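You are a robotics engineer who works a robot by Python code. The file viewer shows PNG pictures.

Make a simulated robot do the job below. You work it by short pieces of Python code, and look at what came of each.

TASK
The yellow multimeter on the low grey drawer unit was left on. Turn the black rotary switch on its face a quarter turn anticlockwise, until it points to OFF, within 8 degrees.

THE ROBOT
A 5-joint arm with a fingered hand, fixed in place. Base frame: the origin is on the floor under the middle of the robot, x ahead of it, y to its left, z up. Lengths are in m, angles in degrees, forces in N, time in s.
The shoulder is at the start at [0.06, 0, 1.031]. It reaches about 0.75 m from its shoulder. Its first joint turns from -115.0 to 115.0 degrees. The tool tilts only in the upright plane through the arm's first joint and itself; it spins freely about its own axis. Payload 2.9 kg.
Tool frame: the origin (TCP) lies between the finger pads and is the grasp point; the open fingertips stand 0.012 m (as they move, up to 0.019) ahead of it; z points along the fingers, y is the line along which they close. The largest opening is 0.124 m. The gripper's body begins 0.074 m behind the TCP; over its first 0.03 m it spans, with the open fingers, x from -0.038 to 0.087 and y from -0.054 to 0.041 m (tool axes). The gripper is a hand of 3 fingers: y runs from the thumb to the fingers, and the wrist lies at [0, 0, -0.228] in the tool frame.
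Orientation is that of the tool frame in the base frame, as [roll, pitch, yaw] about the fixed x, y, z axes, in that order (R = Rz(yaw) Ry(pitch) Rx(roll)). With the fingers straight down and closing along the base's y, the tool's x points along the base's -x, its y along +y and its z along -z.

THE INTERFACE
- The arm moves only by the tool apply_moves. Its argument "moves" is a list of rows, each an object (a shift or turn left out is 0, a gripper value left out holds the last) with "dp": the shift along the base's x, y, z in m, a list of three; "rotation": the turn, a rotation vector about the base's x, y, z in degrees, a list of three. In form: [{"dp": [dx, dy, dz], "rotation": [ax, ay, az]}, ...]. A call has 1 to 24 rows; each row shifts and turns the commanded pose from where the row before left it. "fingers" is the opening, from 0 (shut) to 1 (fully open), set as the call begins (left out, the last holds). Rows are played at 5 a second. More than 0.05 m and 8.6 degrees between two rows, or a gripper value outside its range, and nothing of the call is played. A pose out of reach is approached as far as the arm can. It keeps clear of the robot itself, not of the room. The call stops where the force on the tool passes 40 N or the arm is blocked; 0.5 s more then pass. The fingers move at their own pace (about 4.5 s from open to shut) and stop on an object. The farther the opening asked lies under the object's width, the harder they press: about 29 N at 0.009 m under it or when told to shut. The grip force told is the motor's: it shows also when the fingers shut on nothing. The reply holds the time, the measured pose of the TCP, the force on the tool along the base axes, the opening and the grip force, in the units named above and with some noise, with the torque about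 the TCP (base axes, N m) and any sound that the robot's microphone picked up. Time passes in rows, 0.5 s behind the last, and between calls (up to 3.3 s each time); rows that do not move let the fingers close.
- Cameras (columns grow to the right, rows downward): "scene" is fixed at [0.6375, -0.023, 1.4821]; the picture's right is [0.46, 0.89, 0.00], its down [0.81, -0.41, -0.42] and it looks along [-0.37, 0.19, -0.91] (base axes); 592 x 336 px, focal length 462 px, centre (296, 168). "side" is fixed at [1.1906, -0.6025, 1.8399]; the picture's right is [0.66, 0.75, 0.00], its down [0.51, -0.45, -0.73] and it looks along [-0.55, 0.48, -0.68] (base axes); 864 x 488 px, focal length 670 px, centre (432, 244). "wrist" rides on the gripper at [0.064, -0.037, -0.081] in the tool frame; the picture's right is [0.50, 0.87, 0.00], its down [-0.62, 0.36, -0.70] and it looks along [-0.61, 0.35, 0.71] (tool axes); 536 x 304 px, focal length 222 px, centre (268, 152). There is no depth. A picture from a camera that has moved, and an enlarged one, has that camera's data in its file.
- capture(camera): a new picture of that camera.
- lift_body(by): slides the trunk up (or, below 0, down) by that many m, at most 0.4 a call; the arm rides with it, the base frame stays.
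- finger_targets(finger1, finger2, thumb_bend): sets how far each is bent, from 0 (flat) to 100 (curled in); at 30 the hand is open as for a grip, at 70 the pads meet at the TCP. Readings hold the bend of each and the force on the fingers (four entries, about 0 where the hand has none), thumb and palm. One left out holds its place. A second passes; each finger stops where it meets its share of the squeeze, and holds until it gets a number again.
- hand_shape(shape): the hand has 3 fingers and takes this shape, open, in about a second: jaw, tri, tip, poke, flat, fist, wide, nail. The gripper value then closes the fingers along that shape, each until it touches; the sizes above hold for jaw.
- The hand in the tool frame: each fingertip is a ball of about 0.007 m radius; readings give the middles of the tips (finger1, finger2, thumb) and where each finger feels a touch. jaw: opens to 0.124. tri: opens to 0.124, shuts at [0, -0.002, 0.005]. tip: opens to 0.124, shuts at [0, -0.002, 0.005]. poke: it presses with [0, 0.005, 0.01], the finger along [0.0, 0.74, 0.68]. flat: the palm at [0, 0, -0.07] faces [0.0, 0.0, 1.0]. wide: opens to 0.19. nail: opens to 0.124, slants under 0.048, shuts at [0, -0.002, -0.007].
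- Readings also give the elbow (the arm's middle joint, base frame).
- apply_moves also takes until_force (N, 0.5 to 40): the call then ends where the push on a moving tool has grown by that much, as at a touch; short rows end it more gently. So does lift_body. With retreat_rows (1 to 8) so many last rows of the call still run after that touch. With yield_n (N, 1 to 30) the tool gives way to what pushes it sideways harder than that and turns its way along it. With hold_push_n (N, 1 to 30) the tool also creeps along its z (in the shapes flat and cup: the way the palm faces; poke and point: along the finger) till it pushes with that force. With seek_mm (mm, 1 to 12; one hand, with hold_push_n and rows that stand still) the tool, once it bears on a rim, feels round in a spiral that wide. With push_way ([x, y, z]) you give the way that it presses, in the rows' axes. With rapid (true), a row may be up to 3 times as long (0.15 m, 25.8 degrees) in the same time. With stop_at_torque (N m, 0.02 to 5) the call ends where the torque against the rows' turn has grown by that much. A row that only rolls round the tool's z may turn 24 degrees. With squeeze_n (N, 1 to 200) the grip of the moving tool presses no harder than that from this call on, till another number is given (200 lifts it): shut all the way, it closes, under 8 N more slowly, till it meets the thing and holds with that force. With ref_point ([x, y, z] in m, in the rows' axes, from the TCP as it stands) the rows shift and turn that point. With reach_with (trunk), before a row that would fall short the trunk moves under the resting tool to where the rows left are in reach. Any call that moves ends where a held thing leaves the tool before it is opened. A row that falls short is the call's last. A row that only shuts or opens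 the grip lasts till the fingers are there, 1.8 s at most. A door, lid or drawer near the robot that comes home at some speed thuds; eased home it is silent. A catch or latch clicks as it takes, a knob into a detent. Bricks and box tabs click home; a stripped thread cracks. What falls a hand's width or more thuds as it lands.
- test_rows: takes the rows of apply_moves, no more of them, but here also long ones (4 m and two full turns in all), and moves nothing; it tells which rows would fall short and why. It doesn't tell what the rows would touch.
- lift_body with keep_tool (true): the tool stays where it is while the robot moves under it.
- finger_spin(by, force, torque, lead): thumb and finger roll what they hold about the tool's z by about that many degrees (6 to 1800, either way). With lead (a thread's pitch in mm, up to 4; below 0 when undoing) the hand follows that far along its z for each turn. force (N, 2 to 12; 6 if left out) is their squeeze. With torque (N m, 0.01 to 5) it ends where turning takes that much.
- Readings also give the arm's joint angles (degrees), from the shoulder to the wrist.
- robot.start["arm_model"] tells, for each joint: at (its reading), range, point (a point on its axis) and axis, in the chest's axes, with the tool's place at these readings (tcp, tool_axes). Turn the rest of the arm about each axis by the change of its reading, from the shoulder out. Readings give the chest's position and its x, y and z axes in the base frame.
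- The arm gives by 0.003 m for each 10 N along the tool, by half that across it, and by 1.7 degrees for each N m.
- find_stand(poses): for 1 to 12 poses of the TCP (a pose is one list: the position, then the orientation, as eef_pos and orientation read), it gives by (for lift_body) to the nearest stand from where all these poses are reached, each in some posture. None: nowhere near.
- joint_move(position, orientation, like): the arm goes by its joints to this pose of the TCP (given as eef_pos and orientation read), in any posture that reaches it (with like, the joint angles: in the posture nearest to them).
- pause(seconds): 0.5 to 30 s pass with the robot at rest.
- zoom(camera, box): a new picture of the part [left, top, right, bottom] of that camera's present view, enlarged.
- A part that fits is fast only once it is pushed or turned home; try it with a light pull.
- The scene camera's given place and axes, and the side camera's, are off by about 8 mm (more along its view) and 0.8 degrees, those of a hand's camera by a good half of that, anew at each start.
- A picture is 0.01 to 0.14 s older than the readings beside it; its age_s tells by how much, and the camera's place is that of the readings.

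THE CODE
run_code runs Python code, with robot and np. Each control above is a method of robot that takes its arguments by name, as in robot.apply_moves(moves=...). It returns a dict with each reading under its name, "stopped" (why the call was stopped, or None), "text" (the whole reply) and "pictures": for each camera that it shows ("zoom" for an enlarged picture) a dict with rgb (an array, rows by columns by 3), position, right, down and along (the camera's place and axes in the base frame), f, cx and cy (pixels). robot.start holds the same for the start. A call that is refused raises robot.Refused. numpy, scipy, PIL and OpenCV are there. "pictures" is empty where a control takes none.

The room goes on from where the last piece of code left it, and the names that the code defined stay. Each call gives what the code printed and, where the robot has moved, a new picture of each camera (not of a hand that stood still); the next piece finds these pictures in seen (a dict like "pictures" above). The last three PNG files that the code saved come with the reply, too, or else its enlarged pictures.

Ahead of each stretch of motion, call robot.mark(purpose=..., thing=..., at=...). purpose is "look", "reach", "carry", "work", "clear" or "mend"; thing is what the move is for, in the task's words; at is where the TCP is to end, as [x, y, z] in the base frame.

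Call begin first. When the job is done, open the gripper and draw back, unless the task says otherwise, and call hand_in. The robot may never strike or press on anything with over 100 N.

Request:
begin()

```text
The code runs in /workdir/runs/start0.
t: 0.0
eef_pos: [0.3121, -0.0489, 0.9647]
orientation: [-179.9, 0.1, 180.0]
wrist_force: [0.6, 0.0, -0.4]
wrist_torque: [0.0, 0.0, 0.03]
finger_gap: 0.1238
finger_force: 0.0
shape: jaw
bend: [30.0, 30.0, 30.0]
finger forces: [0.0, 0.0, 0.1, 0.0, 0.0, 0.0]
fingertips: [[0.0589, 0.0338, 0.0057], [-0.0586, 0.0332, 0.0048], [0.0004, -0.0693, 0.0047]]
joint angles: [11.0, 6.5, 0.0, 125.3, 0.0, 48.2, -101.0]
elbow: [0.1231, -0.0125, 1.3198]
trunk travel left (down, up): [-0.572, 0.418]
chest position: [-0.0005, -0.0, 1.0307]
chest axes: [[1.0, -0.0002, 0.0], [0.0002, 1.0, -0.001], [0.0, 0.001, 1.0]]
at 0 s; pictures: scene, wrist, side
```

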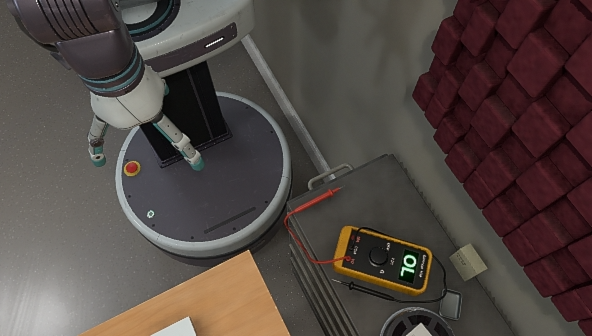

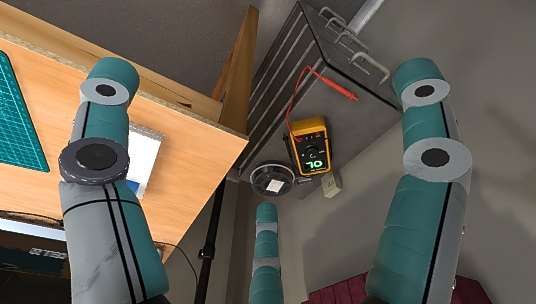

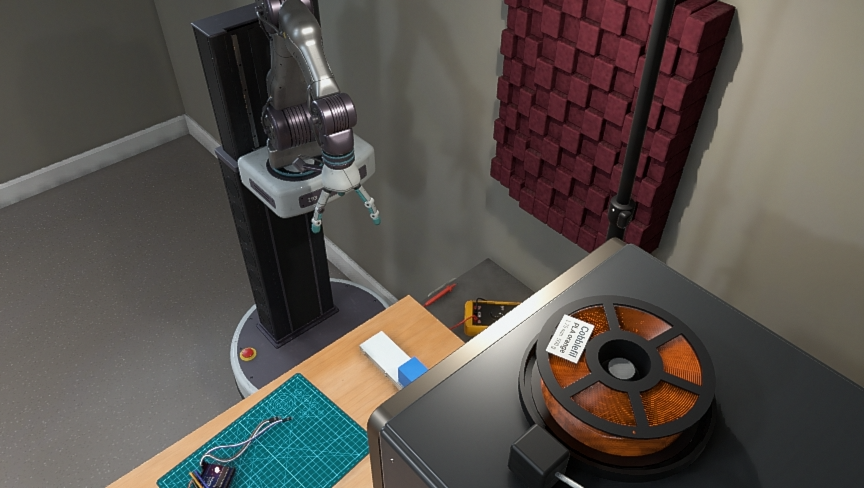

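```python
from PIL import Image
print(robot.start.keys())
print(robot.start['arm_model'])
for k,p in robot.start['pictures'].items():
    print(k,{a:b for a,b in p.items() if a!='rgb'})
z1=robot.zoom(camera='scene',box=[325,205,445,305])['pictures']['zoom']
z2=robot.zoom(camera='wrist',box=[275,110,355,185])['pictures']['zoom']
z3=robot.zoom(camera='side',box=[440,275,540,350])['pictures']['zoom']
for i,z in enumerate([z1,z2,z3]):
    print({a:b for a,b in z.items() if a!='rgb'}, z['rgb'].shape)
    Image.fromarray(z['rgb']).save(f'z{i}.png')
```

```text
dict_keys(['stopped', 'text', 't', 'eef_pos', 'orientation', 'wrist_force', 'wrist_torque', 'finger_gap', 'finger_force', 'shape', 'bend', 'finger forces', 'fingertips', 'joint angles', 'elbow', 'trunk travel left (down, up)', 'chest position', 'chest axes', 'pictures', 'arm_model'])
{'at': [10.99, 6.51, 0.0, 125.33, 0.0, 48.17, -100.98], 'range': [[-112.0, 112.0], [-18.0, 155.0], [0.0, 0.0], [2.0, 147.0], [0.0, 0.0], [-115.0, 115.0], [-172.0, 172.0]], 'point': [[0.06, -0.0009, -0.0999], [0.06, -0.001, 0.0001], [0.0698, -0.003, 0.0877], [0.1249, -0.0138, 0.2883], [0.1994, -0.0283, 0.2645], [0.3119, -0.05, 0.1619], [0.3119, -0.05, 0.0919]], 'axis': [[0.0, 0.001, -1.0], [0.1906, 0.9817, 0.0009], [0.0, 0.0, 0.0], [0.1906, 0.9817, 0.0009], [0.0, 0.0, 0.0], [0.1906, 0.9817, 0.0009], [0.0, 0.001, -1.0]], 'slides': [False, False, False, False, False, False, False], 'tcp': [0.3119, -0.0498, -0.0663], 'tool_axes': [[-1.0, 0.0002, 0.0], [0.0002, 1.0, 0.001], [0.0, 0.001, -1.0]]}
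scene {'position': array([ 0.6375, -0.023 ,  1.4821]), 'right': array([0.4567, 0.8896, 0.    ]), 'down': array([ 0.8078, -0.4147, -0.4189]), 'along': array([-0.3727,  0.1913, -0.908 ]), 'f': 461.6, 'cx': 296.0, 'cy': 168.0, 'age_s': 0.097}
wrist {'position': array([ 0.2466, -0.0859,  1.0452]), 'right': array([-4.980e-01,  8.671e-01, -4.000e-04]), 'down': array([0.6182, 0.3555, 0.701 ]), 'along': array([ 0.608 ,  0.3489, -0.7132]), 'f': 222.4, 'cx': 268.0, 'cy': 152.0, 'age_s': 0.046}
side {'position': array([ 1.1906, -0.6025,  1.8399]), 'right': array([0.6621, 0.7494, 0.    ]), 'down': array([ 0.512 , -0.4523, -0.7302]), 'along': array([-0.5473,  0.4835, -0.6832]), 'f': 670.4, 'cx': 432.0, 'cy': 244.0, 'age_s': 0.092}
{'position': array([ 0.6375, -0.023 ,  1.4821]), 'right': array([0.4567, 0.8896, 0.    ]), 'down': array([ 0.8078, -0.4147, -0.4189]), 'along': array([-0.3727,  0.1913, -0.908 ]), 'f': 1550.9, 'cx': -3.0, 'cy': -124.3, 'age_s': 0.097} (336, 592, 3)
{'position': array([ 0.2466, -0.0859,  1.0452]), 'right': array([-4.980e-01,  8.671e-01, -4.000e-04]), 'down': array([0.6182, 0.3555, 0.701 ]), 'along': array([ 0.608 ,  0.3489, -0.7132]), 'f': 901.4, 'cx': 77.5, 'cy': 170.2, 'age_s': 0.046} (304, 536, 3)
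{'position': array([ 1.1906, -0.6025,  1.8399]), 'right': array([0.6621, 0.7494, 0.    ]), 'down': array([ 0.512 , -0.4523, -0.7302]), 'along': array([-0.5473,  0.4835, -0.6832]), 'f': 4362.0, 'cx': 54.6, 'cy': -201.7, 'age_s': 0.092} (488, 864, 3)
at 0 s; pictures: z0.png, z1.png, z2.png
```

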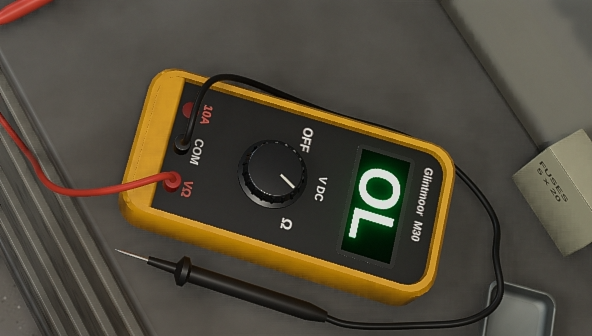

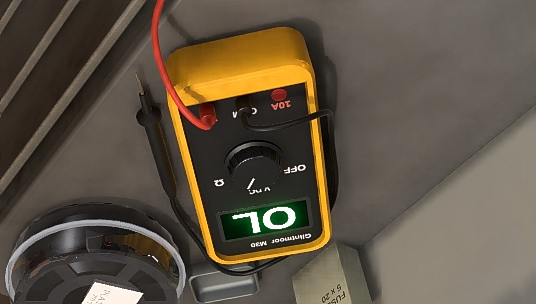

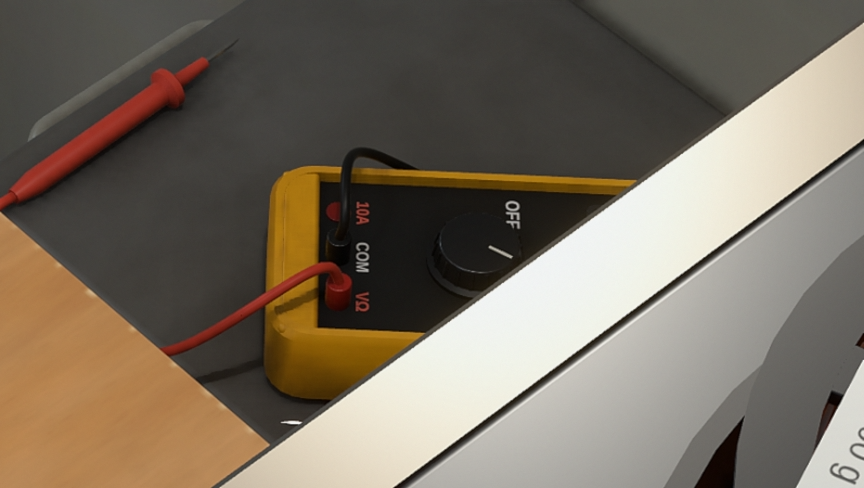

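```python
zs=robot.zoom(camera='scene',box=[350,230,410,280])['pictures']['zoom']
zw=robot.zoom(camera='wrist',box=[290,127,335,172])['pictures']['zoom']
zd=robot.zoom(camera='side',box=[460,285,525,345])['pictures']['zoom']
def up(z,name,s=2):
    im=Image.fromarray(z['rgb']); im=im.resize((im.width*s,im.height*s),Image.LANCZOS); im.save(name)
up(zs,'a.png');up(zw,'b.png');up(zd,'c.png',1)
for z in (zs,zw,zd): print(z['f'],z['cx'],z['cy'])
```

```text
3101.8 -268.5 -416.6
1502.3 -32.6 168.9
5452.5 -60.1 -333.5
at 0 s; pictures: a.png, b.png, c.png
```

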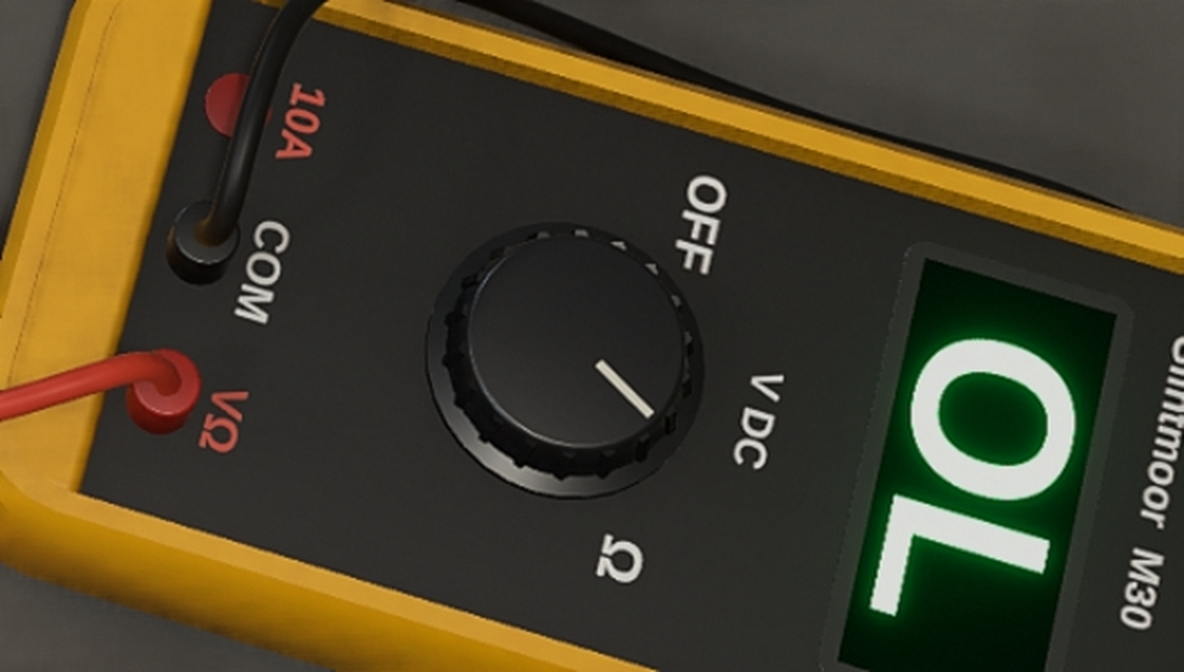

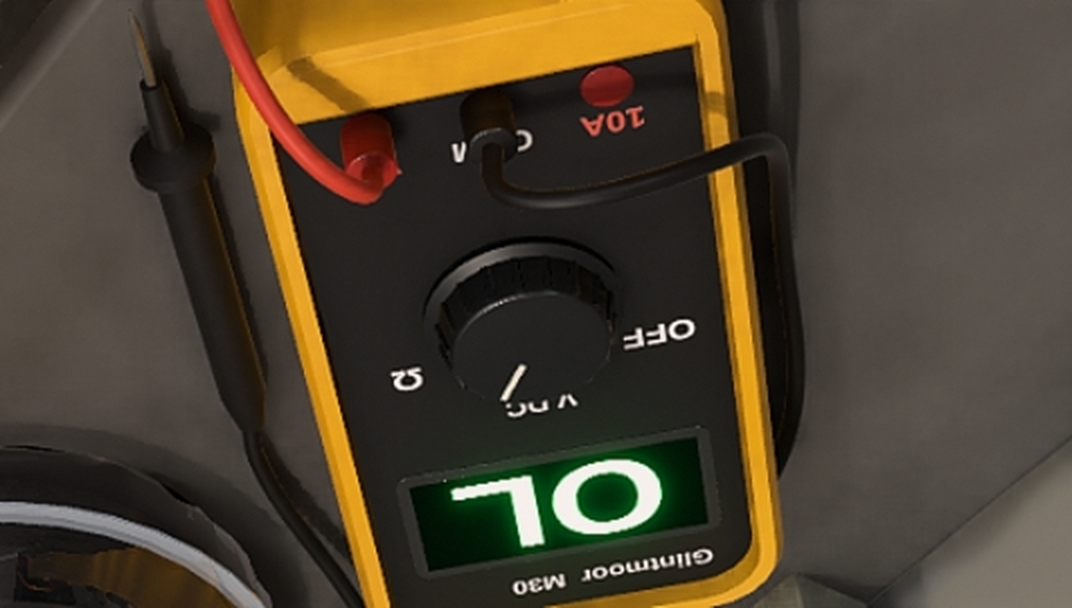

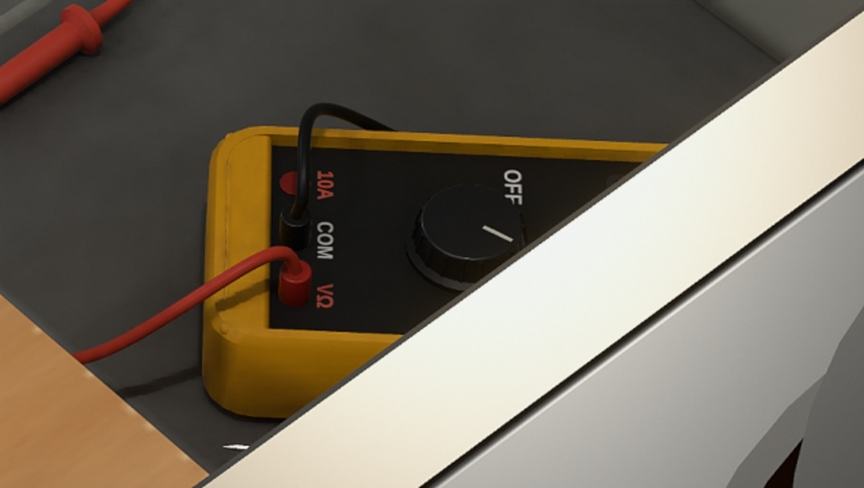

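```python
np.set_printoptions(precision=4,suppress=True)
def ray(p,u,v,s=1):
    u=u/s; v=v/s
    d=p['along']+p['right']*(u-p['cx'])/p['f']+p['down']*(v-p['cy'])/p['f']
    return np.array(p['position']),d/np.linalg.norm(d)
def tri(rays):
    A=np.zeros((3,3));b=np.zeros(3)
    for o,d in rays:
        M=np.eye(3)-np.outer(d,d);A+=M;b+=M@o
    x=np.linalg.solve(A,b)
    return x,np.array([np.linalg.norm(np.cross(x-o,d)) for o,d in rays])
def onz(r,z):
    o,d=r; return o+d*(z-o[2])/d[2]
def proj(p,x,s=1):
    q=np.array(x)-p['position']; w=q@p['along']
    return np.array([p['cx']+p['f']*(q@p['right'])/w,p['cy']+p['f']*(q@p['down'])/w])*s
F={'pin':((599,364),(523,366),(484,227)),'pout':((651,414),(504,400),(512,240)),'OFF':((700,224),(659,334),(513,188)),'10A':((300,123),(613,123),(325,185)),'ohm':((620,559),(407,379),None),'VOhm':((223,420),None,(325,296)),'COM':((262,272),(493,146),(325,240)),'M30':((1137,600),(538,585),None),'dispA':((926,259),(699,437),None),'dispB':((1116,315),(709,516),None)}
for k,(a,b,c) in F.items():
    rs=[]
    if a: rs.append(ray(zs,*a,2))
    if b: rs.append(ray(zw,*b,2))
    if c: rs.append(ray(zd,*c,1))
    print(k,*tri(rs), tri(rs[:2]))
```

```text
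pin [0.5259 0.1988 0.6609] [0.0058 0.0017 0.0054] (array([0.5281, 0.2025, 0.659 ]), array([0.0029, 0.0029]))
pout [0.5347 0.2013 0.6609] [0.0059 0.0017 0.0055] (array([0.537 , 0.2051, 0.6588]), array([0.003, 0.003]))
OFF [0.5145 0.2237 0.6499] [0.0063 0.002  0.0057] (array([0.5166, 0.2277, 0.6481]), array([0.0034, 0.0034]))
10A [0.4778 0.1828 0.6509] [0.0055 0.0019 0.0054] (array([0.4794, 0.1859, 0.6501]), array([0.003, 0.003]))
ohm [0.5503 0.1943 0.6473] [0.0029 0.0029] (array([0.5503, 0.1943, 0.6473]), array([0.0029, 0.0029]))
VOhm [0.5043 0.1571 0.6412] [0.0046 0.0046] (array([0.5043, 0.1571, 0.6412]), array([0.0046, 0.0046]))
COM [0.4929 0.1681 0.6504] [0.0052 0.0015 0.0053] (array([0.4946, 0.1713, 0.6492]), array([0.0025, 0.0025]))
M30 [0.5866 0.2537 0.6457] [0.0028 0.0028] (array([0.5866, 0.2537, 0.6457]), array([0.0028, 0.0028]))
dispA [0.5349 0.2528 0.6475] [0.0034 0.0034] (array([0.5349, 0.2528, 0.6475]), array([0.0034, 0.0034]))
dispB [0.5533 0.272  0.645 ] [0.0039 0.0039] (array([0.5533, 0.272 , 0.645 ]), array([0.0039, 0.0039]))
at 0 s; pictures: none, as the robot has not moved
```

```python
for nm,p,s,pts in [('scene',zs,2,dict(c=(576,340),l=(468,335),r=(684,345),t=(576,236),b=(576,445),pin=(599,364),pout=(651,414))),('wrist',zw,2,dict(c=(532,350),l=(452,360),r=(611,340),t=(525,293),pin=(523,366),pout=(504,400))),('side',zd,1,dict(c=(471,222),l=(419,222),r=(523,222),pin=(484,227),pout=(512,240)))]:
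    P={k:onz(ray(p,*v,s),0.66) for k,v in pts.items()}
    d=P['pout']-P['pin']
    print(nm,P['c'],np.linalg.norm(P['l']-P['r']),np.degrees(np.arctan2(d[1],d[0])))
for nm,p,s,pts in [('scene',zs,2,dict(c=(565,360),l=(426,355),r=(704,365),OFF=(700,224),VDC=(759,422),ohm=(620,559),com=(200,255),red=(160,403),A=(237,104),e1=(78,492),e2=(650,668))),('wrist',zw,2,dict(c=(523,310),l=(423,320),r=(623,297),OFF=(659,334),ohm=(407,379),VDC=(542,404)))]:
    P={k:onz(ray(p,*v,s),0.649) for k,v in pts.items()}
    print(nm,P['c'],np.linalg.norm(P['l']-P['r']))
    for k in P:
        d=P[k]-P['c']; print('  ',k,P[k],np.linalg.norm(d),np.degrees(np.arctan2(d[1],d[0])))
S=robot.start['pictures']
print('table corner',tri([ray(S['scene'],248,250),ray(S['wrist'],249,140),ray(S['side'],409,295)]))
print('red tip',tri([ray(S['scene'],349,184),ray(S['wrist'],366,103),ray(S['side'],460,281)]))
print(robot.find_stand(poses=[[0.523,0.2,0.66,180,0,180],[0.523,0.2,0.76,180,0,180]]))
for k in S:
    im=Image.fromarray(S[k]['rgb']); im.resize((im.width*2,im.height*2),Image.LANCZOS).save(k+'.png')
```

```text
scene [0.5226 0.2039 0.66  ] 0.02892409595713733 16.407620846638853
wrist [0.524  0.1975 0.66  ] 0.028439863259879967 15.431603875942711
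side [0.5199 0.1924 0.66  ] 0.029705854580553824 15.884301896236005
scene [0.5227 0.2042 0.649 ] 0.037687198710685633
   c [0.5227 0.2042 0.649 ] 0.0 0.0
   l [0.5135 0.1877 0.649 ] 0.01885003500636887 -119.2644664220703
   r [0.5319 0.2206 0.649 ] 0.01883716370431676 60.73553357792958
   OFF [0.515  0.2305 0.649 ] 0.027429930919292408 106.27303364734104
   VDC [0.542  0.2231 0.649 ] 0.026979808147138865 44.49771614552854
   ohm [0.5492 0.1966 0.649 ] 0.027506617461611944 -15.929528690846752
   com [0.4875 0.1673 0.649 ] 0.050975195743452065 -133.73925881423045
   red [0.5027 0.1523 0.649 ] 0.05560658449397454 -111.09306381889282
   A [0.4714 0.1825 0.649 ] 0.05571356235259945 -157.16401025910838
   e1 [0.5082 0.1364 0.649 ] 0.06927481043308863 -102.13481505430636
   e2 [0.5634 0.1926 0.649 ] 0.0422593597289313 -15.951754773526835
wrist [0.5245 0.1978 0.649 ] 0.0362908859182455
   c [0.5245 0.1978 0.649 ] 0.0 0.0
   l [0.5357 0.1834 0.649 ] 0.01820751828017398 -52.044497435554106
   r [0.5127 0.2116 0.649 ] 0.018091539394123956 130.38707948209657
   OFF [0.5169 0.2233 0.649 ] 0.02666977022973951 106.54378126656883
   ohm [0.5496 0.19   0.649 ] 0.026350013626533667 -17.118618116120654
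   VDC [0.5424 0.2161 0.649 ] 0.02564587130212781 45.65996932147183
table corner (array([ 0.4453, -0.0056,  0.8025]), array([0.0008, 0.0022, 0.0023]))
red tip (array([0.3662, 0.2291, 0.6248]), array([0.0069, 0.0026, 0.0081]))
{'stopped': None, 'text': 'by: None', 'by': None, 'pictures': {}}
at 0 s; pictures: scene, wrist, side, scene.png, wrist.png, side.png
```

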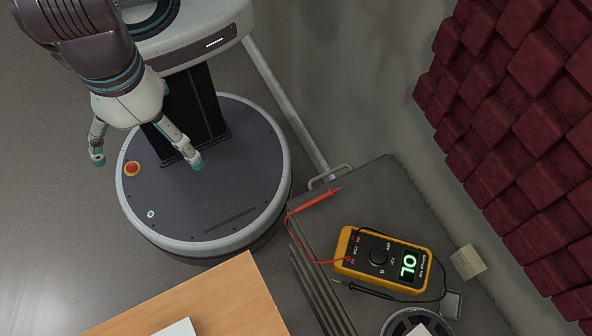

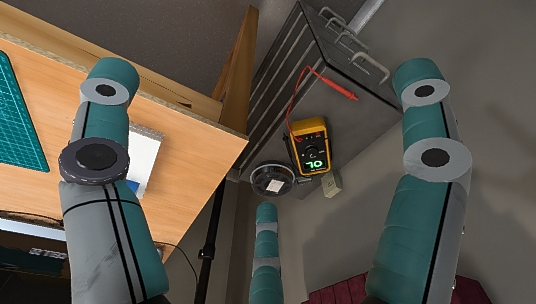

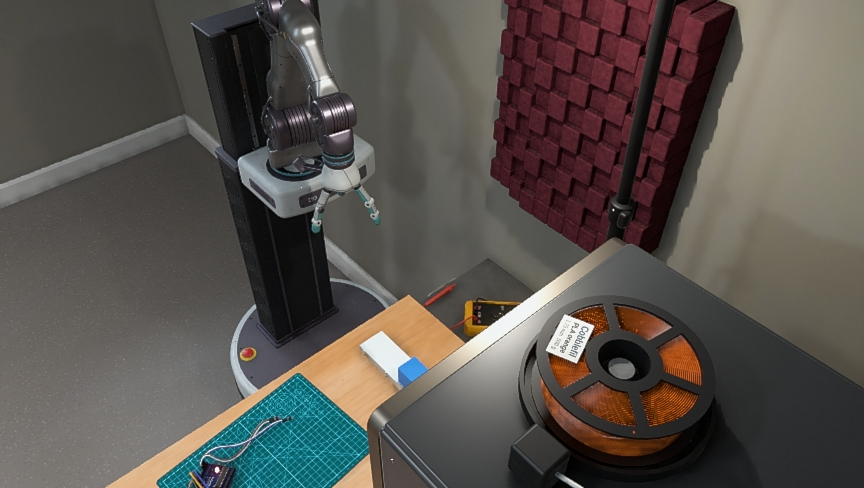

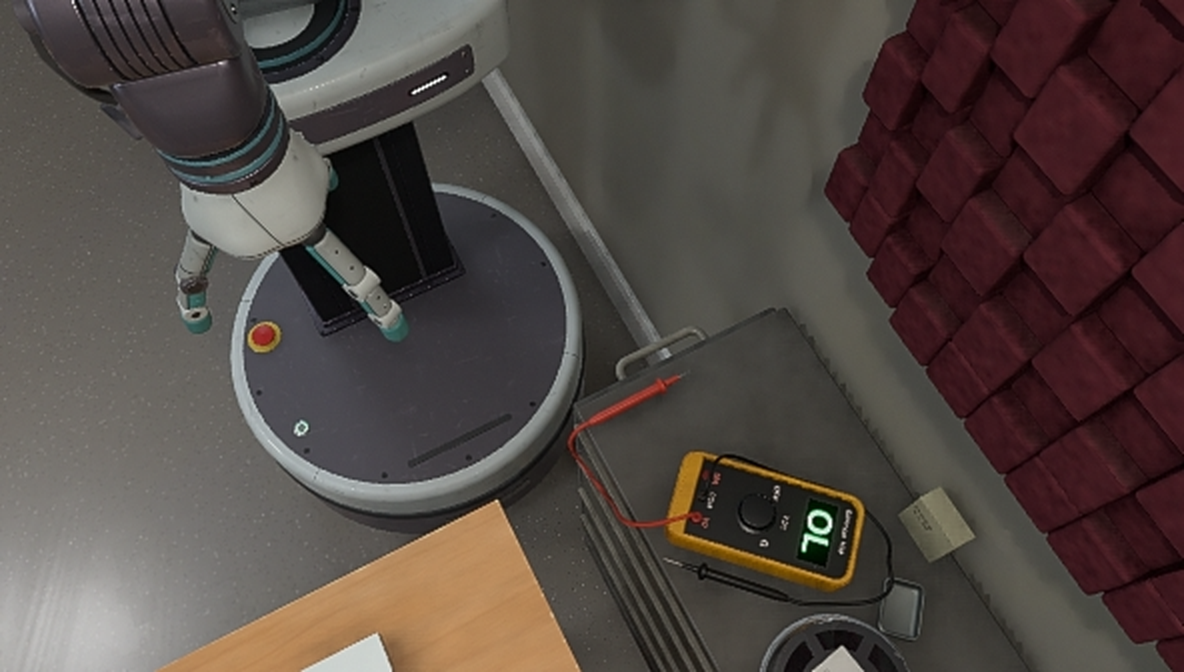

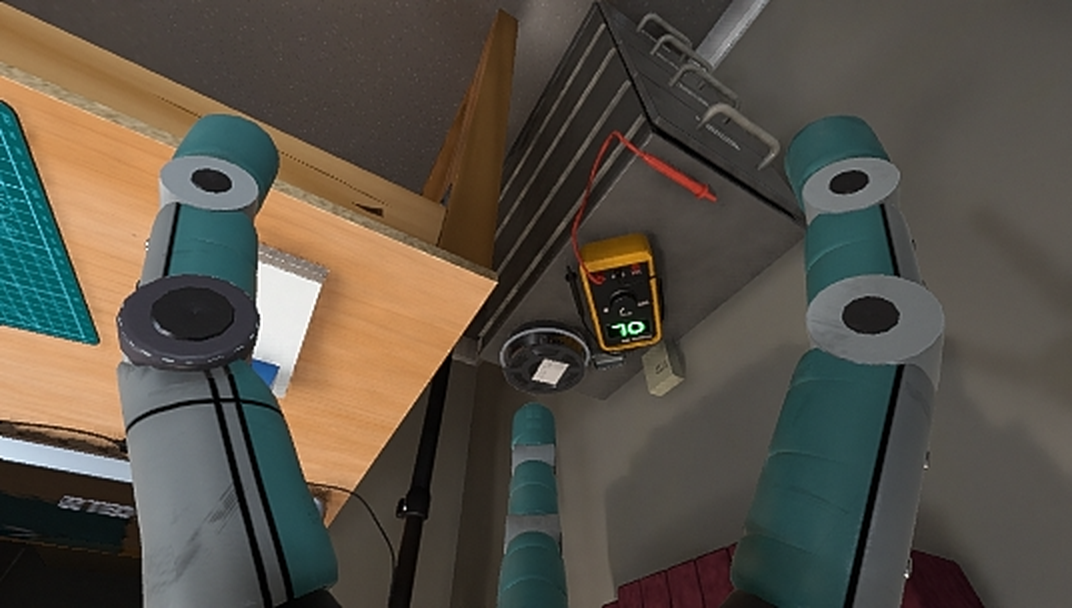

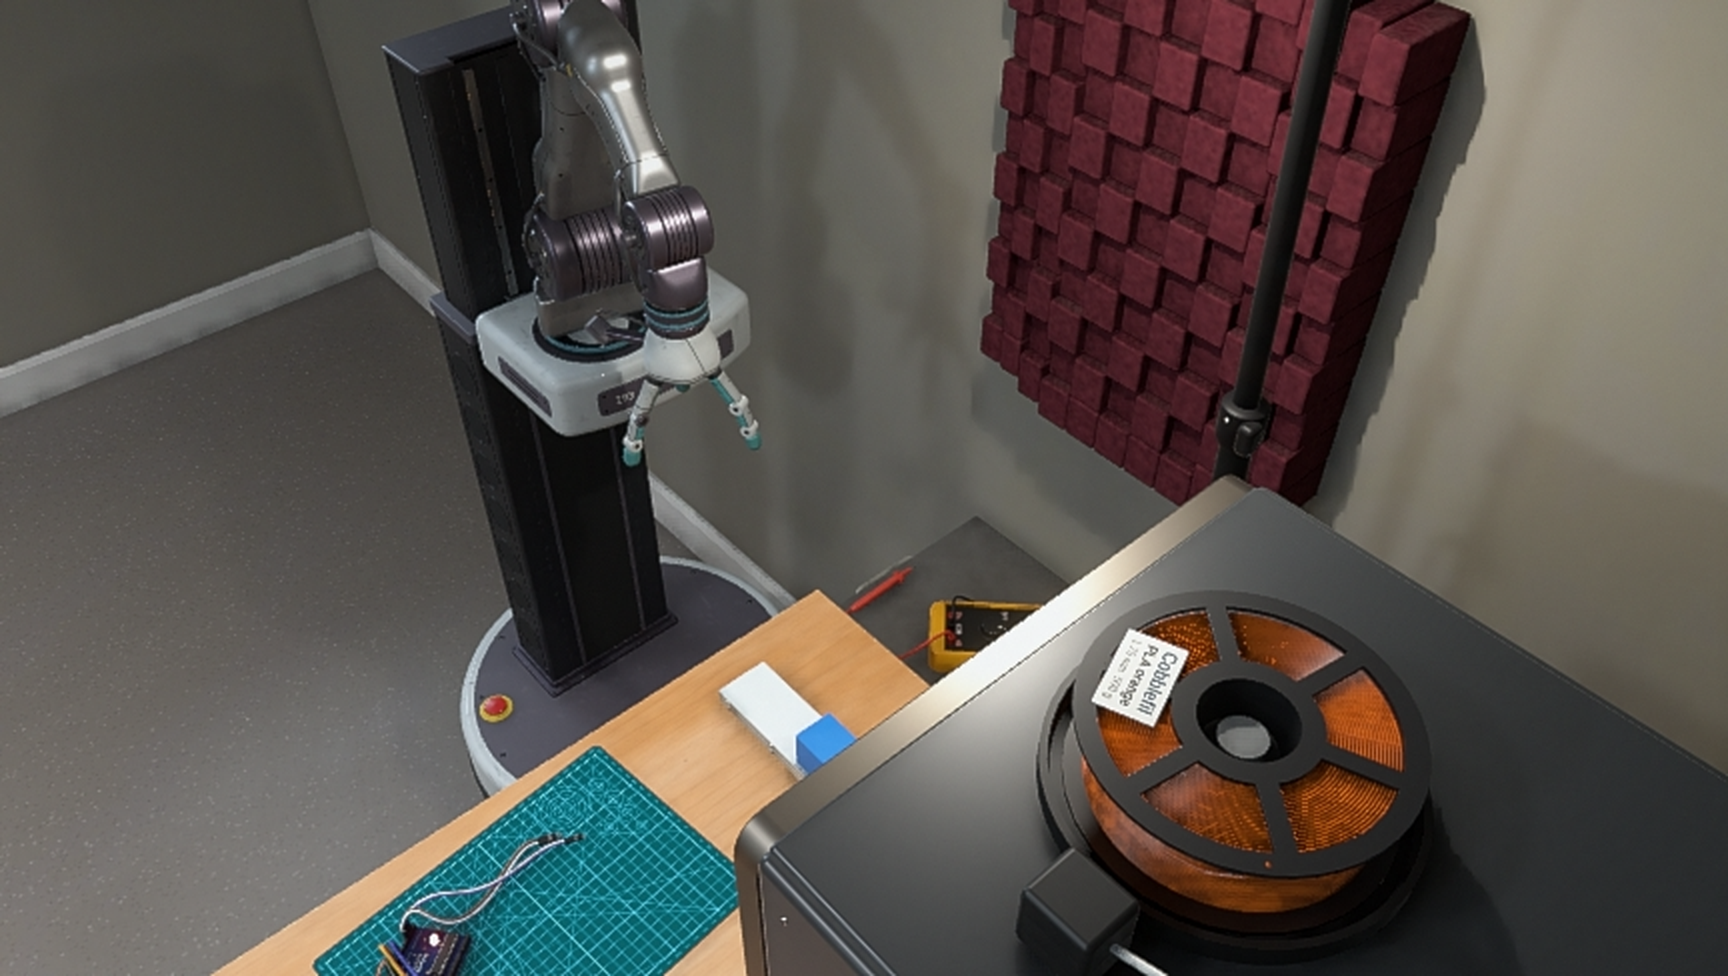

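```python
for p in ([0.523,0.2,0.66],[0.523,0.2,0.70],[0.523,0.2,0.76],[0.51,0.195,0.66],[0.50,0.19,0.66],[0.48,0.18,0.66],[0.45,0.17,0.66]):
    for yaw in (180,135,90):
        r=robot.find_stand(poses=[p+[180,0,yaw]]); print(p,yaw,r['text'])
r=robot.test_rows(moves=[{'dp':[0.1,0.2,0]},{'dp':[0.111,0.049,-0.1]},{'dp':[0,0,-0.05]},{'dp':[0,0,-0.05]},{'dp':[0,0,-0.05]},{'dp':[0,0,-0.055]}]);print(r['text'])
```

```text
[0.523, 0.2, 0.66] 180 by: None
[0.523, 0.2, 0.66] 135 by: None
[0.523, 0.2, 0.66] 90 by: None
[0.523, 0.2, 0.7] 180 by: None
[0.523, 0.2, 0.7] 135 by: None
[0.523, 0.2, 0.7] 90 by: None
[0.523, 0.2, 0.76] 180 by: None
[0.523, 0.2, 0.76] 135 by: None
[0.523, 0.2, 0.76] 90 by: None
[0.51, 0.195, 0.66] 180 by: -0.1
[0.51, 0.195, 0.66] 135 by: -0.1
[0.51, 0.195, 0.66] 90 by: -0.1
[0.5, 0.19, 0.66] 180 by: -0.1
[0.5, 0.19, 0.66] 135 by: -0.1
[0.5, 0.19, 0.66] 90 by: -0.1
[0.48, 0.18, 0.66] 180 by: -0.1
[0.48, 0.18, 0.66] 135 by: -0.1
[0.48, 0.18, 0.66] 90 by: -0.1
[0.45, 0.17, 0.66] 180 by: -0.1
[0.45, 0.17, 0.66] 135 by: -0.1
[0.45, 0.17, 0.66] 90 by: -0.1
every row is in reach
fingertips at the last pose, as now bent (base frame): [[0.464, 0.234, 0.655], [0.582, 0.234, 0.655], [0.523, 0.131, 0.655]]
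at 0 s; pictures: scene, wrist, side
```

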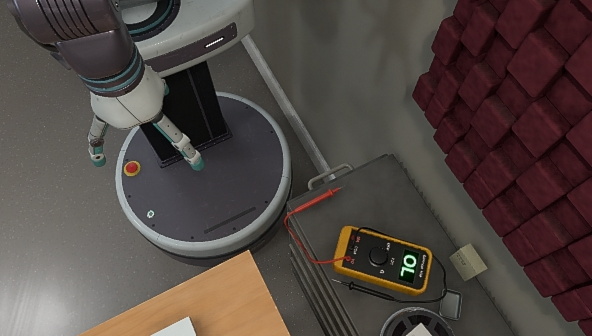

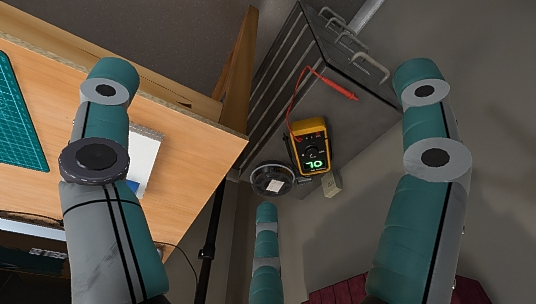

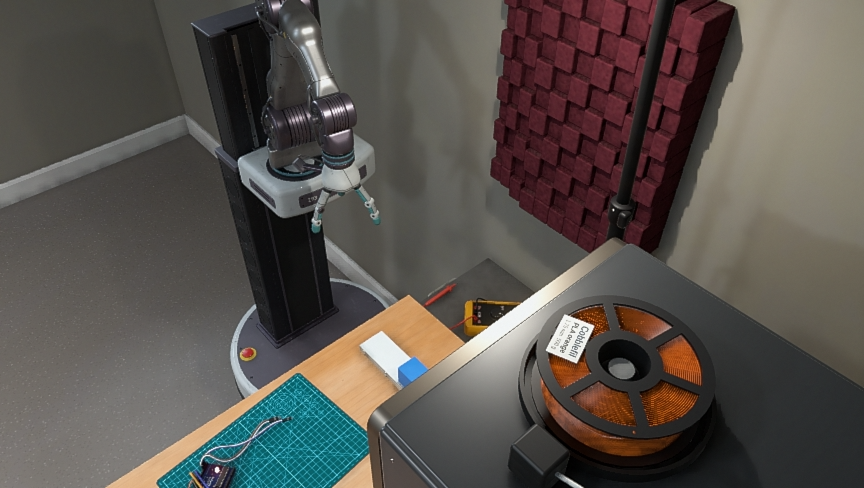

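```python
print('panel corner',tri([ray(S['scene'],825,190,2),ray(S['side'],982,350,2)]))
print('unit corner',tri([ray(S['scene'],782,308,2),ray(S['side'],976,517,2)]))
for uv in [(497,501),(160,672),(578,672)]: print('table',onz(ray(S['scene'],*uv,2),0.8025))
# plug tops and cable arcs
print('red plug top',tri([ray(zs,166,385,2),ray(zw,372,168,2),ray(zd,296,268)]))
print('blk plug top',tri([ray(zs,205,235,2),ray(zw,494,143,2),ray(zd,294,216)]))
print('blk arc',tri([ray(zs,275,50,2),ray(zw,600,195,2),ray(zd,306,135)]))
print('red arc',tri([ray(zs,130,368,2),ray(zw,350,190,2),ray(zd,275,254)]))
```

```text
panel corner (array([0.3845, 0.2887, 0.9331]), array([0.0029, 0.0029]))
unit corner (array([0.3326, 0.36  , 0.5893]), array([0.0038, 0.0038]))
table [ 0.4471 -0.0053  0.8025]
table [ 0.4501 -0.2639  0.8025]
table [ 0.5826 -0.0058  0.8025]
red plug top (array([0.5014, 0.1472, 0.6604]), array([0.0048, 0.0012, 0.0047]))
blk plug top (array([0.4863, 0.1616, 0.6599]), array([0.0052, 0.0014, 0.0054]))
blk arc (array([0.4749, 0.1759, 0.6763]), array([0.0082, 0.0043, 0.0055]))
red arc (array([0.4995, 0.1407, 0.6708]), array([0.0057, 0.0018, 0.0054]))
at 0 s; pictures: none, as the robot has not moved
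```

```python
pa=robot.zoom(camera='scene',box=[400,40,592,260])['pictures']['zoom']
pb=robot.zoom(camera='side',box=[480,90,660,270])['pictures']['zoom']
pc=robot.zoom(camera='side',box=[240,70,420,250])['pictures']['zoom']
up(pa,'a.png');up(pb,'b.png',1);up(pc,'c.png',1)
```

```text
at 0 s; pictures: a.png, b.png, c.png
```

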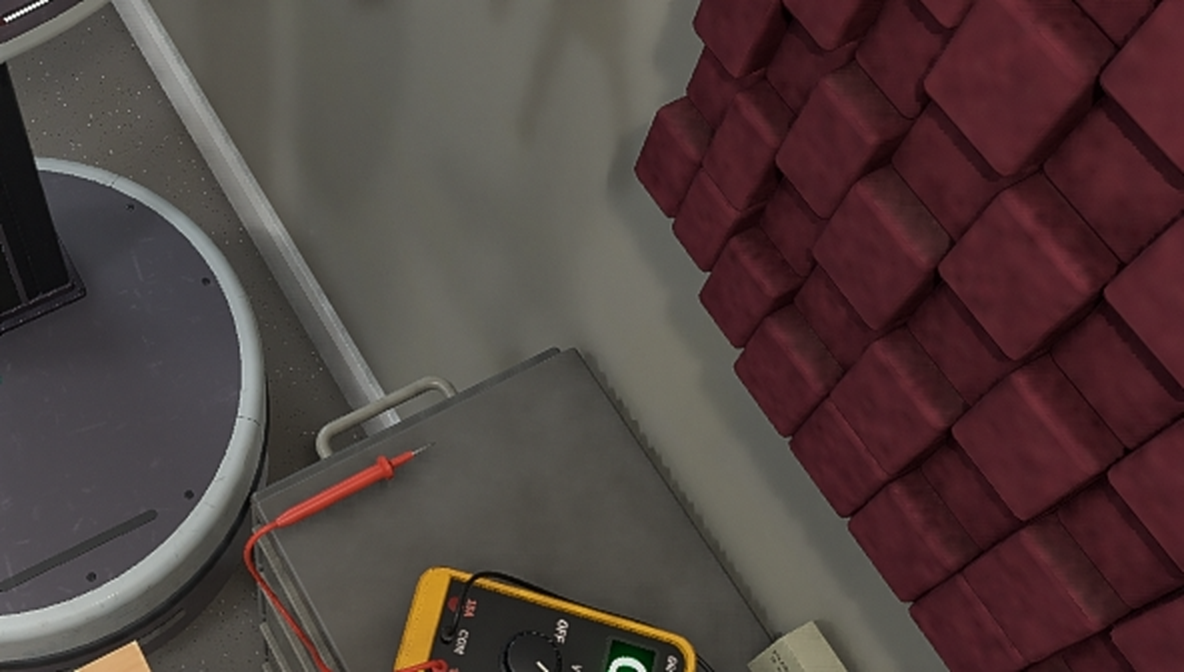

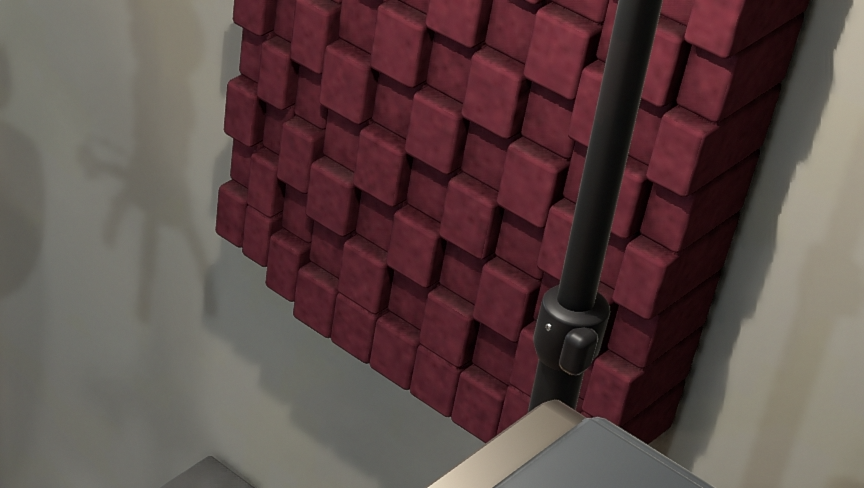

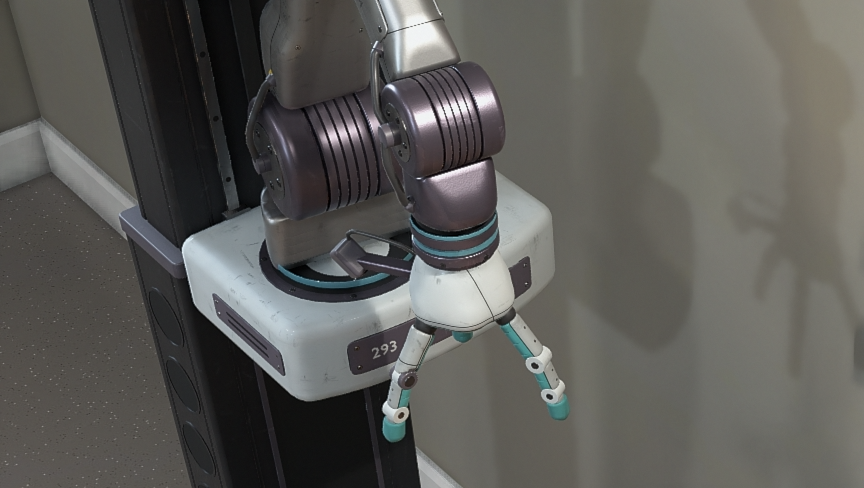

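```python
for a,b in [((636,170),(216,231)),((671,217),(241,248)),((699,297),(266,283)),((741,348),(292,302)),((734,370),(293,316)),((787,437),(329,340)),((846,518),(368,363)),((908,603),(409,391))]:
    print(*tri([ray(pa,*a,2),ray(pb,*b)]))
w=np.array([0.312,-0.049,1.193]); d=(w-pc['position'])@pc['along']; print(proj(pc,w),'mm/px',1000*d/pc['f'], 'housing width',(505-382)*d/pc['f'])
```

```text
[0.3852 0.287  0.9339] [0.0038 0.0038]
[0.4134 0.2877 0.9326] [0.0039 0.0039]
[0.4501 0.2805 0.9226] [0.0045 0.0045]
[0.4787 0.2825 0.9202] [0.0058 0.0058]
[0.484  0.2788 0.9109] [0.0055 0.0055]
[0.5211 0.2812 0.9088] [0.0059 0.0059]
[0.5646 0.2769 0.9164] [0.0062 0.0062]
[0.6063 0.2766 0.9165] [0.0066 0.0066]
[453.6424 123.8684] mm/px 0.654986030261348 housing width 0.08056328172214582
at 0 s; pictures: none, as the robot has not moved
```

```python
def rows(dp,rz,n):
    t=np.linspace(0,1,n+1); s=t*t*(3-2*t); w=np.diff(s)
    return [{'dp':[float(x) for x in np.array(dp)*k],'rotation':[0,0,float(rz*k)]} for k in w]
p0=np.array(robot.start['eef_pos'])
tgt=np.array([0.521,0.195,0.86])
mv=rows(tgt-p0,-29,15)
print(robot.test_rows(moves=mv)['text'])
robot.mark(purpose='reach',thing='black rotary switch of the multimeter',at=[0.521,0.195,0.735])
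r=robot.apply_moves(moves=mv,fingers=0.42)
print(r['text'])
if not r['stopped'] and np.linalg.norm(r['wrist_force'])<4:
    r=robot.lift_body(by=-0.125)
    print(r['text'])
```

```text
every row is in reach
fingertips at the last pose, as now bent (base frame): [[0.486, 0.253, 0.855], [0.589, 0.196, 0.855], [0.487, 0.135, 0.855]]
t: 3.6
eef_pos: [0.5219, 0.1956, 0.8599]
orientation: [-179.9, 0.0, 150.9]
wrist_force: [-0.1, 0.4, -0.5]
wrist_torque: [-0.01, -0.01, 0.01]
finger_gap: 0.0522
finger_force: 0.0
shape: jaw
bend: [53.0, 53.0, 53.0]
finger forces: [0.0, 0.1, 0.0, 0.0, 0.0, 0.0]
fingertips: [[0.0284, 0.0158, 0.0052], [-0.0283, 0.0157, 0.005], [-0.0004, -0.0336, 0.0052]]
joint angles: [-22.7, 62.7, 0.0, 47.8, 0.0, 69.4, -38.2]
elbow: [0.3153, 0.1061, 1.1374]
joints allow a turn about the tool's z of: [210.0, -130.0]
trunk travel left (down, up): [-0.572, 0.418]
chest position: [0.002, 0.0016, 1.0308]
chest axes: [[1.0, 0.0, -0.0011], [0.0, 1.0, -0.0019], [0.0011, 0.0019, 1.0]]
t: 5.8
eef_pos: [0.5216, 0.1934, 0.7353]
orientation: [-179.9, -0.1, 150.9]
wrist_force: [-0.1, 0.3, 0.2]
wrist_torque: [0.03, -0.01, -0.03]
finger_gap: 0.0522
finger_force: 0.2
shape: jaw
bend: [53.0, 53.0, 53.0]
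finger forces: [0.0, 0.0, 0.1, 0.1, 0.0, 0.0]
fingertips: [[0.0284, 0.0158, 0.0052], [-0.0283, 0.0157, 0.005], [-0.0004, -0.0336, 0.0052]]
joint angles: [-22.7, 62.7, 0.0, 47.4, 0.0, 69.9, -38.2]
elbow: [0.3183, 0.1075, 1.0086]
trunk travel left (down, up): [-0.447, 0.543]
chest position: [0.0016, 0.0016, 0.9052]
chest axes: [[1.0, 0.0, -0.0011], [0.0, 1.0, -0.0019], [0.0011, 0.0019, 1.0]]
at 6 s; pictures: scene, wrist, side
```

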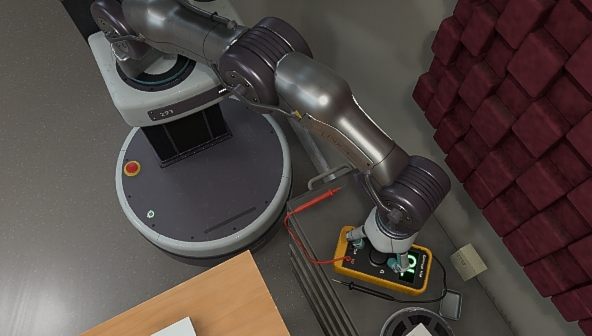

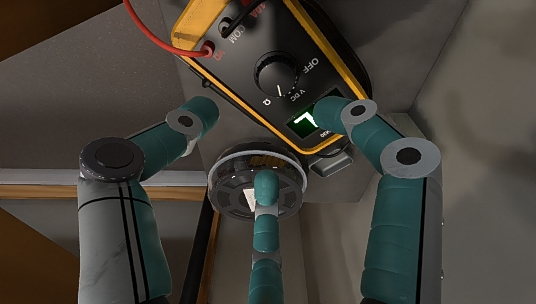

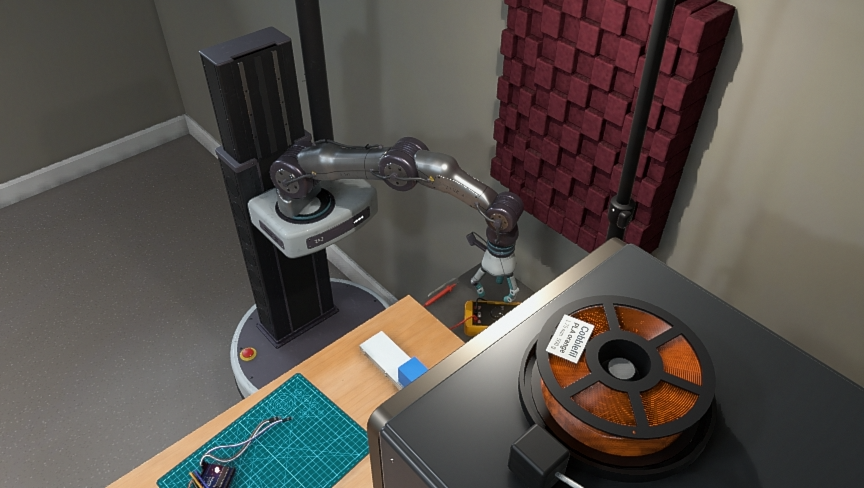

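```python
r1=r
W1=robot.capture(camera='wrist')['pictures']['wrist']
w1=robot.zoom(camera='wrist',box=[215,20,345,130])['pictures']['zoom']
s1=robot.zoom(camera='scene',box=[335,220,425,285])['pictures']['zoom']
d1=robot.zoom(camera='side',box=[455,262,535,337])['pictures']['zoom']
up(w1,'a.png');up(s1,'b.png');up(d1,'c.png',1)
print({a:b for a,b in w1.items() if a!='rgb'})
```

```text
{'position': array([0.4479, 0.1919, 0.8148]), 'right': array([-0.0157,  0.9999, -0.0023]), 'down': array([0.7128, 0.0128, 0.7012]), 'along': array([ 0.7012,  0.0095, -0.7129]), 'f': 614.6, 'cx': 234.8, 'cy': 364.8, 'age_s': 0.039}
at 6 s; pictures: a.png, b.png, c.png
```

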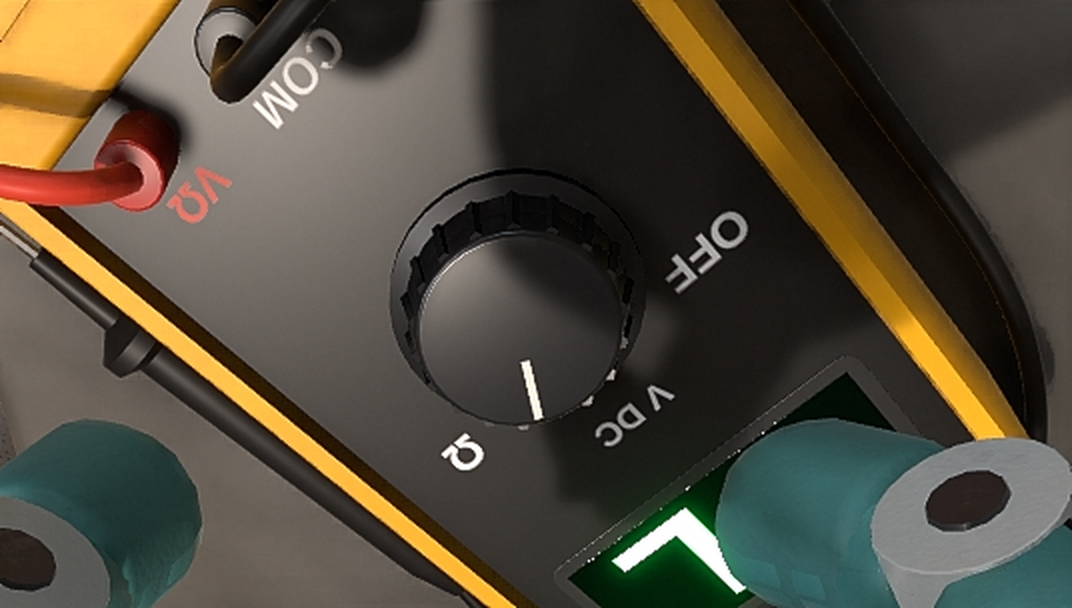

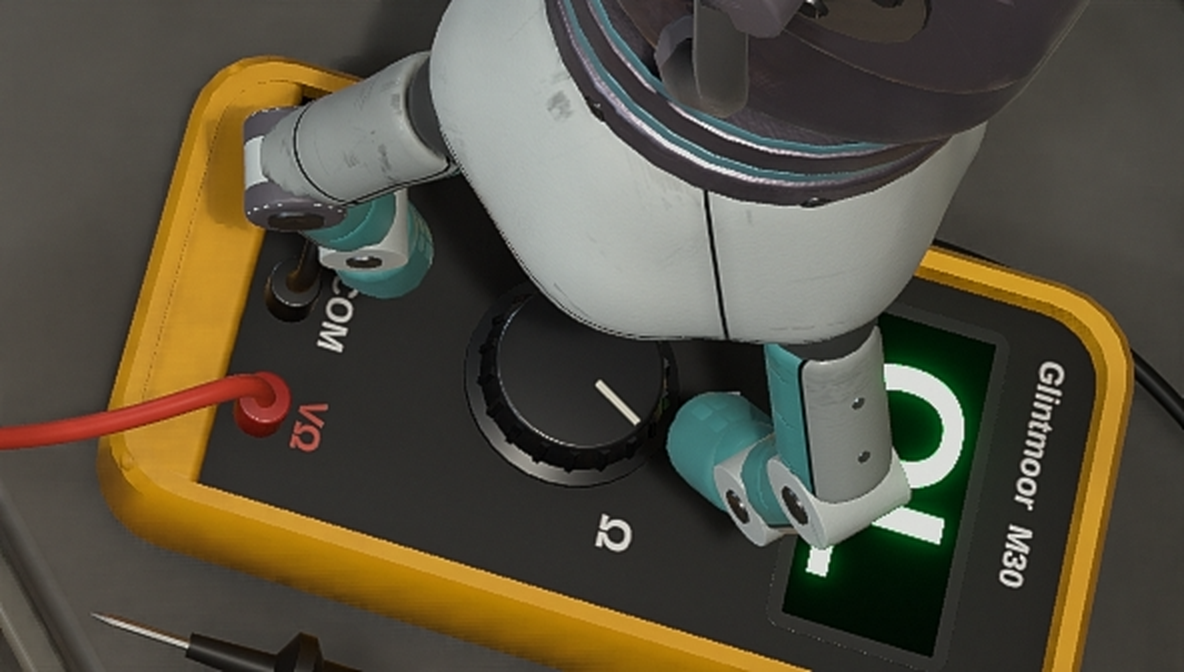

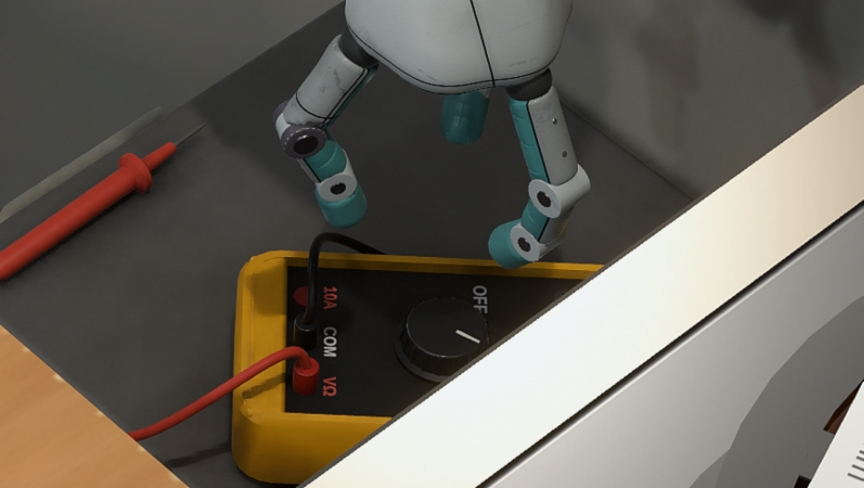

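```python
from scipy.spatial.transform import Rotation as Rot
from scipy.optimize import least_squares
from PIL import ImageDraw
def Rm(r): return Rot.from_euler('xyz',r['orientation'],degrees=True).as_matrix()
def tips(r): return [np.array(r['eef_pos'])+Rm(r)@np.array(t) for t in r['fingertips']]
T1=tips(r1)
w1b=robot.zoom(camera='wrist',box=[160,80,380,205])['pictures']['zoom']
for nm,p,s in [('a',w1b,2),('b',s1,2),('c',d1,1)]:
    im=Image.fromarray(p['rgb']); im=im.resize((im.width*s,im.height*s),Image.LANCZOS); D=ImageDraw.Draw(im)
    for t in T1:
        u=proj(p,t,s); rad=0.007*p['f']*s/((t-p['position'])@p['along']); print(nm,u,rad)
        D.ellipse([u[0]-rad,u[1]-rad,u[0]+rad,u[1]+rad],outline='red')
    im.save(nm+'.png')
for k,a,b in [('pin',(523,366),(526,361)),('pout',(504,400),(537,419)),('OFF',(659,334),(706,251)),('ohm',(407,379),(464,453)),('c',(532,350),(521,330))]:
    print(k,*tri([ray(zw,*a,2),ray(w1,*b,2)]))
```

```text
a [832.6456 148.6557] 75.4847775108083
a [526.047  481.1652] 56.219673071569765
a [216.721  150.2568] 75.31172353451123
b [681.073  113.7577] 42.877249495455175
b [698.6207 459.1558] 44.230188378409295
b [382.3679 276.4345] 43.51366211796192
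c [485.7958 129.4299] 19.932167468319275
c [533.6138 246.6278] 20.473884973261605
c [372.4186 210.7009] 20.30719284797066
pin [0.5306 0.2008 0.6571] [0.0004 0.0004]
pout [0.5391 0.2028 0.6578] [0.0005 0.0005]
OFF [0.5195 0.2258 0.6458] [0.0004 0.0004]
ohm [0.5525 0.1924 0.6457] [0.0003 0.0003]
c [0.5264 0.1999 0.6568] [0.0002 0.0002]
at 6 s; pictures: a.png, b.png, c.png
```

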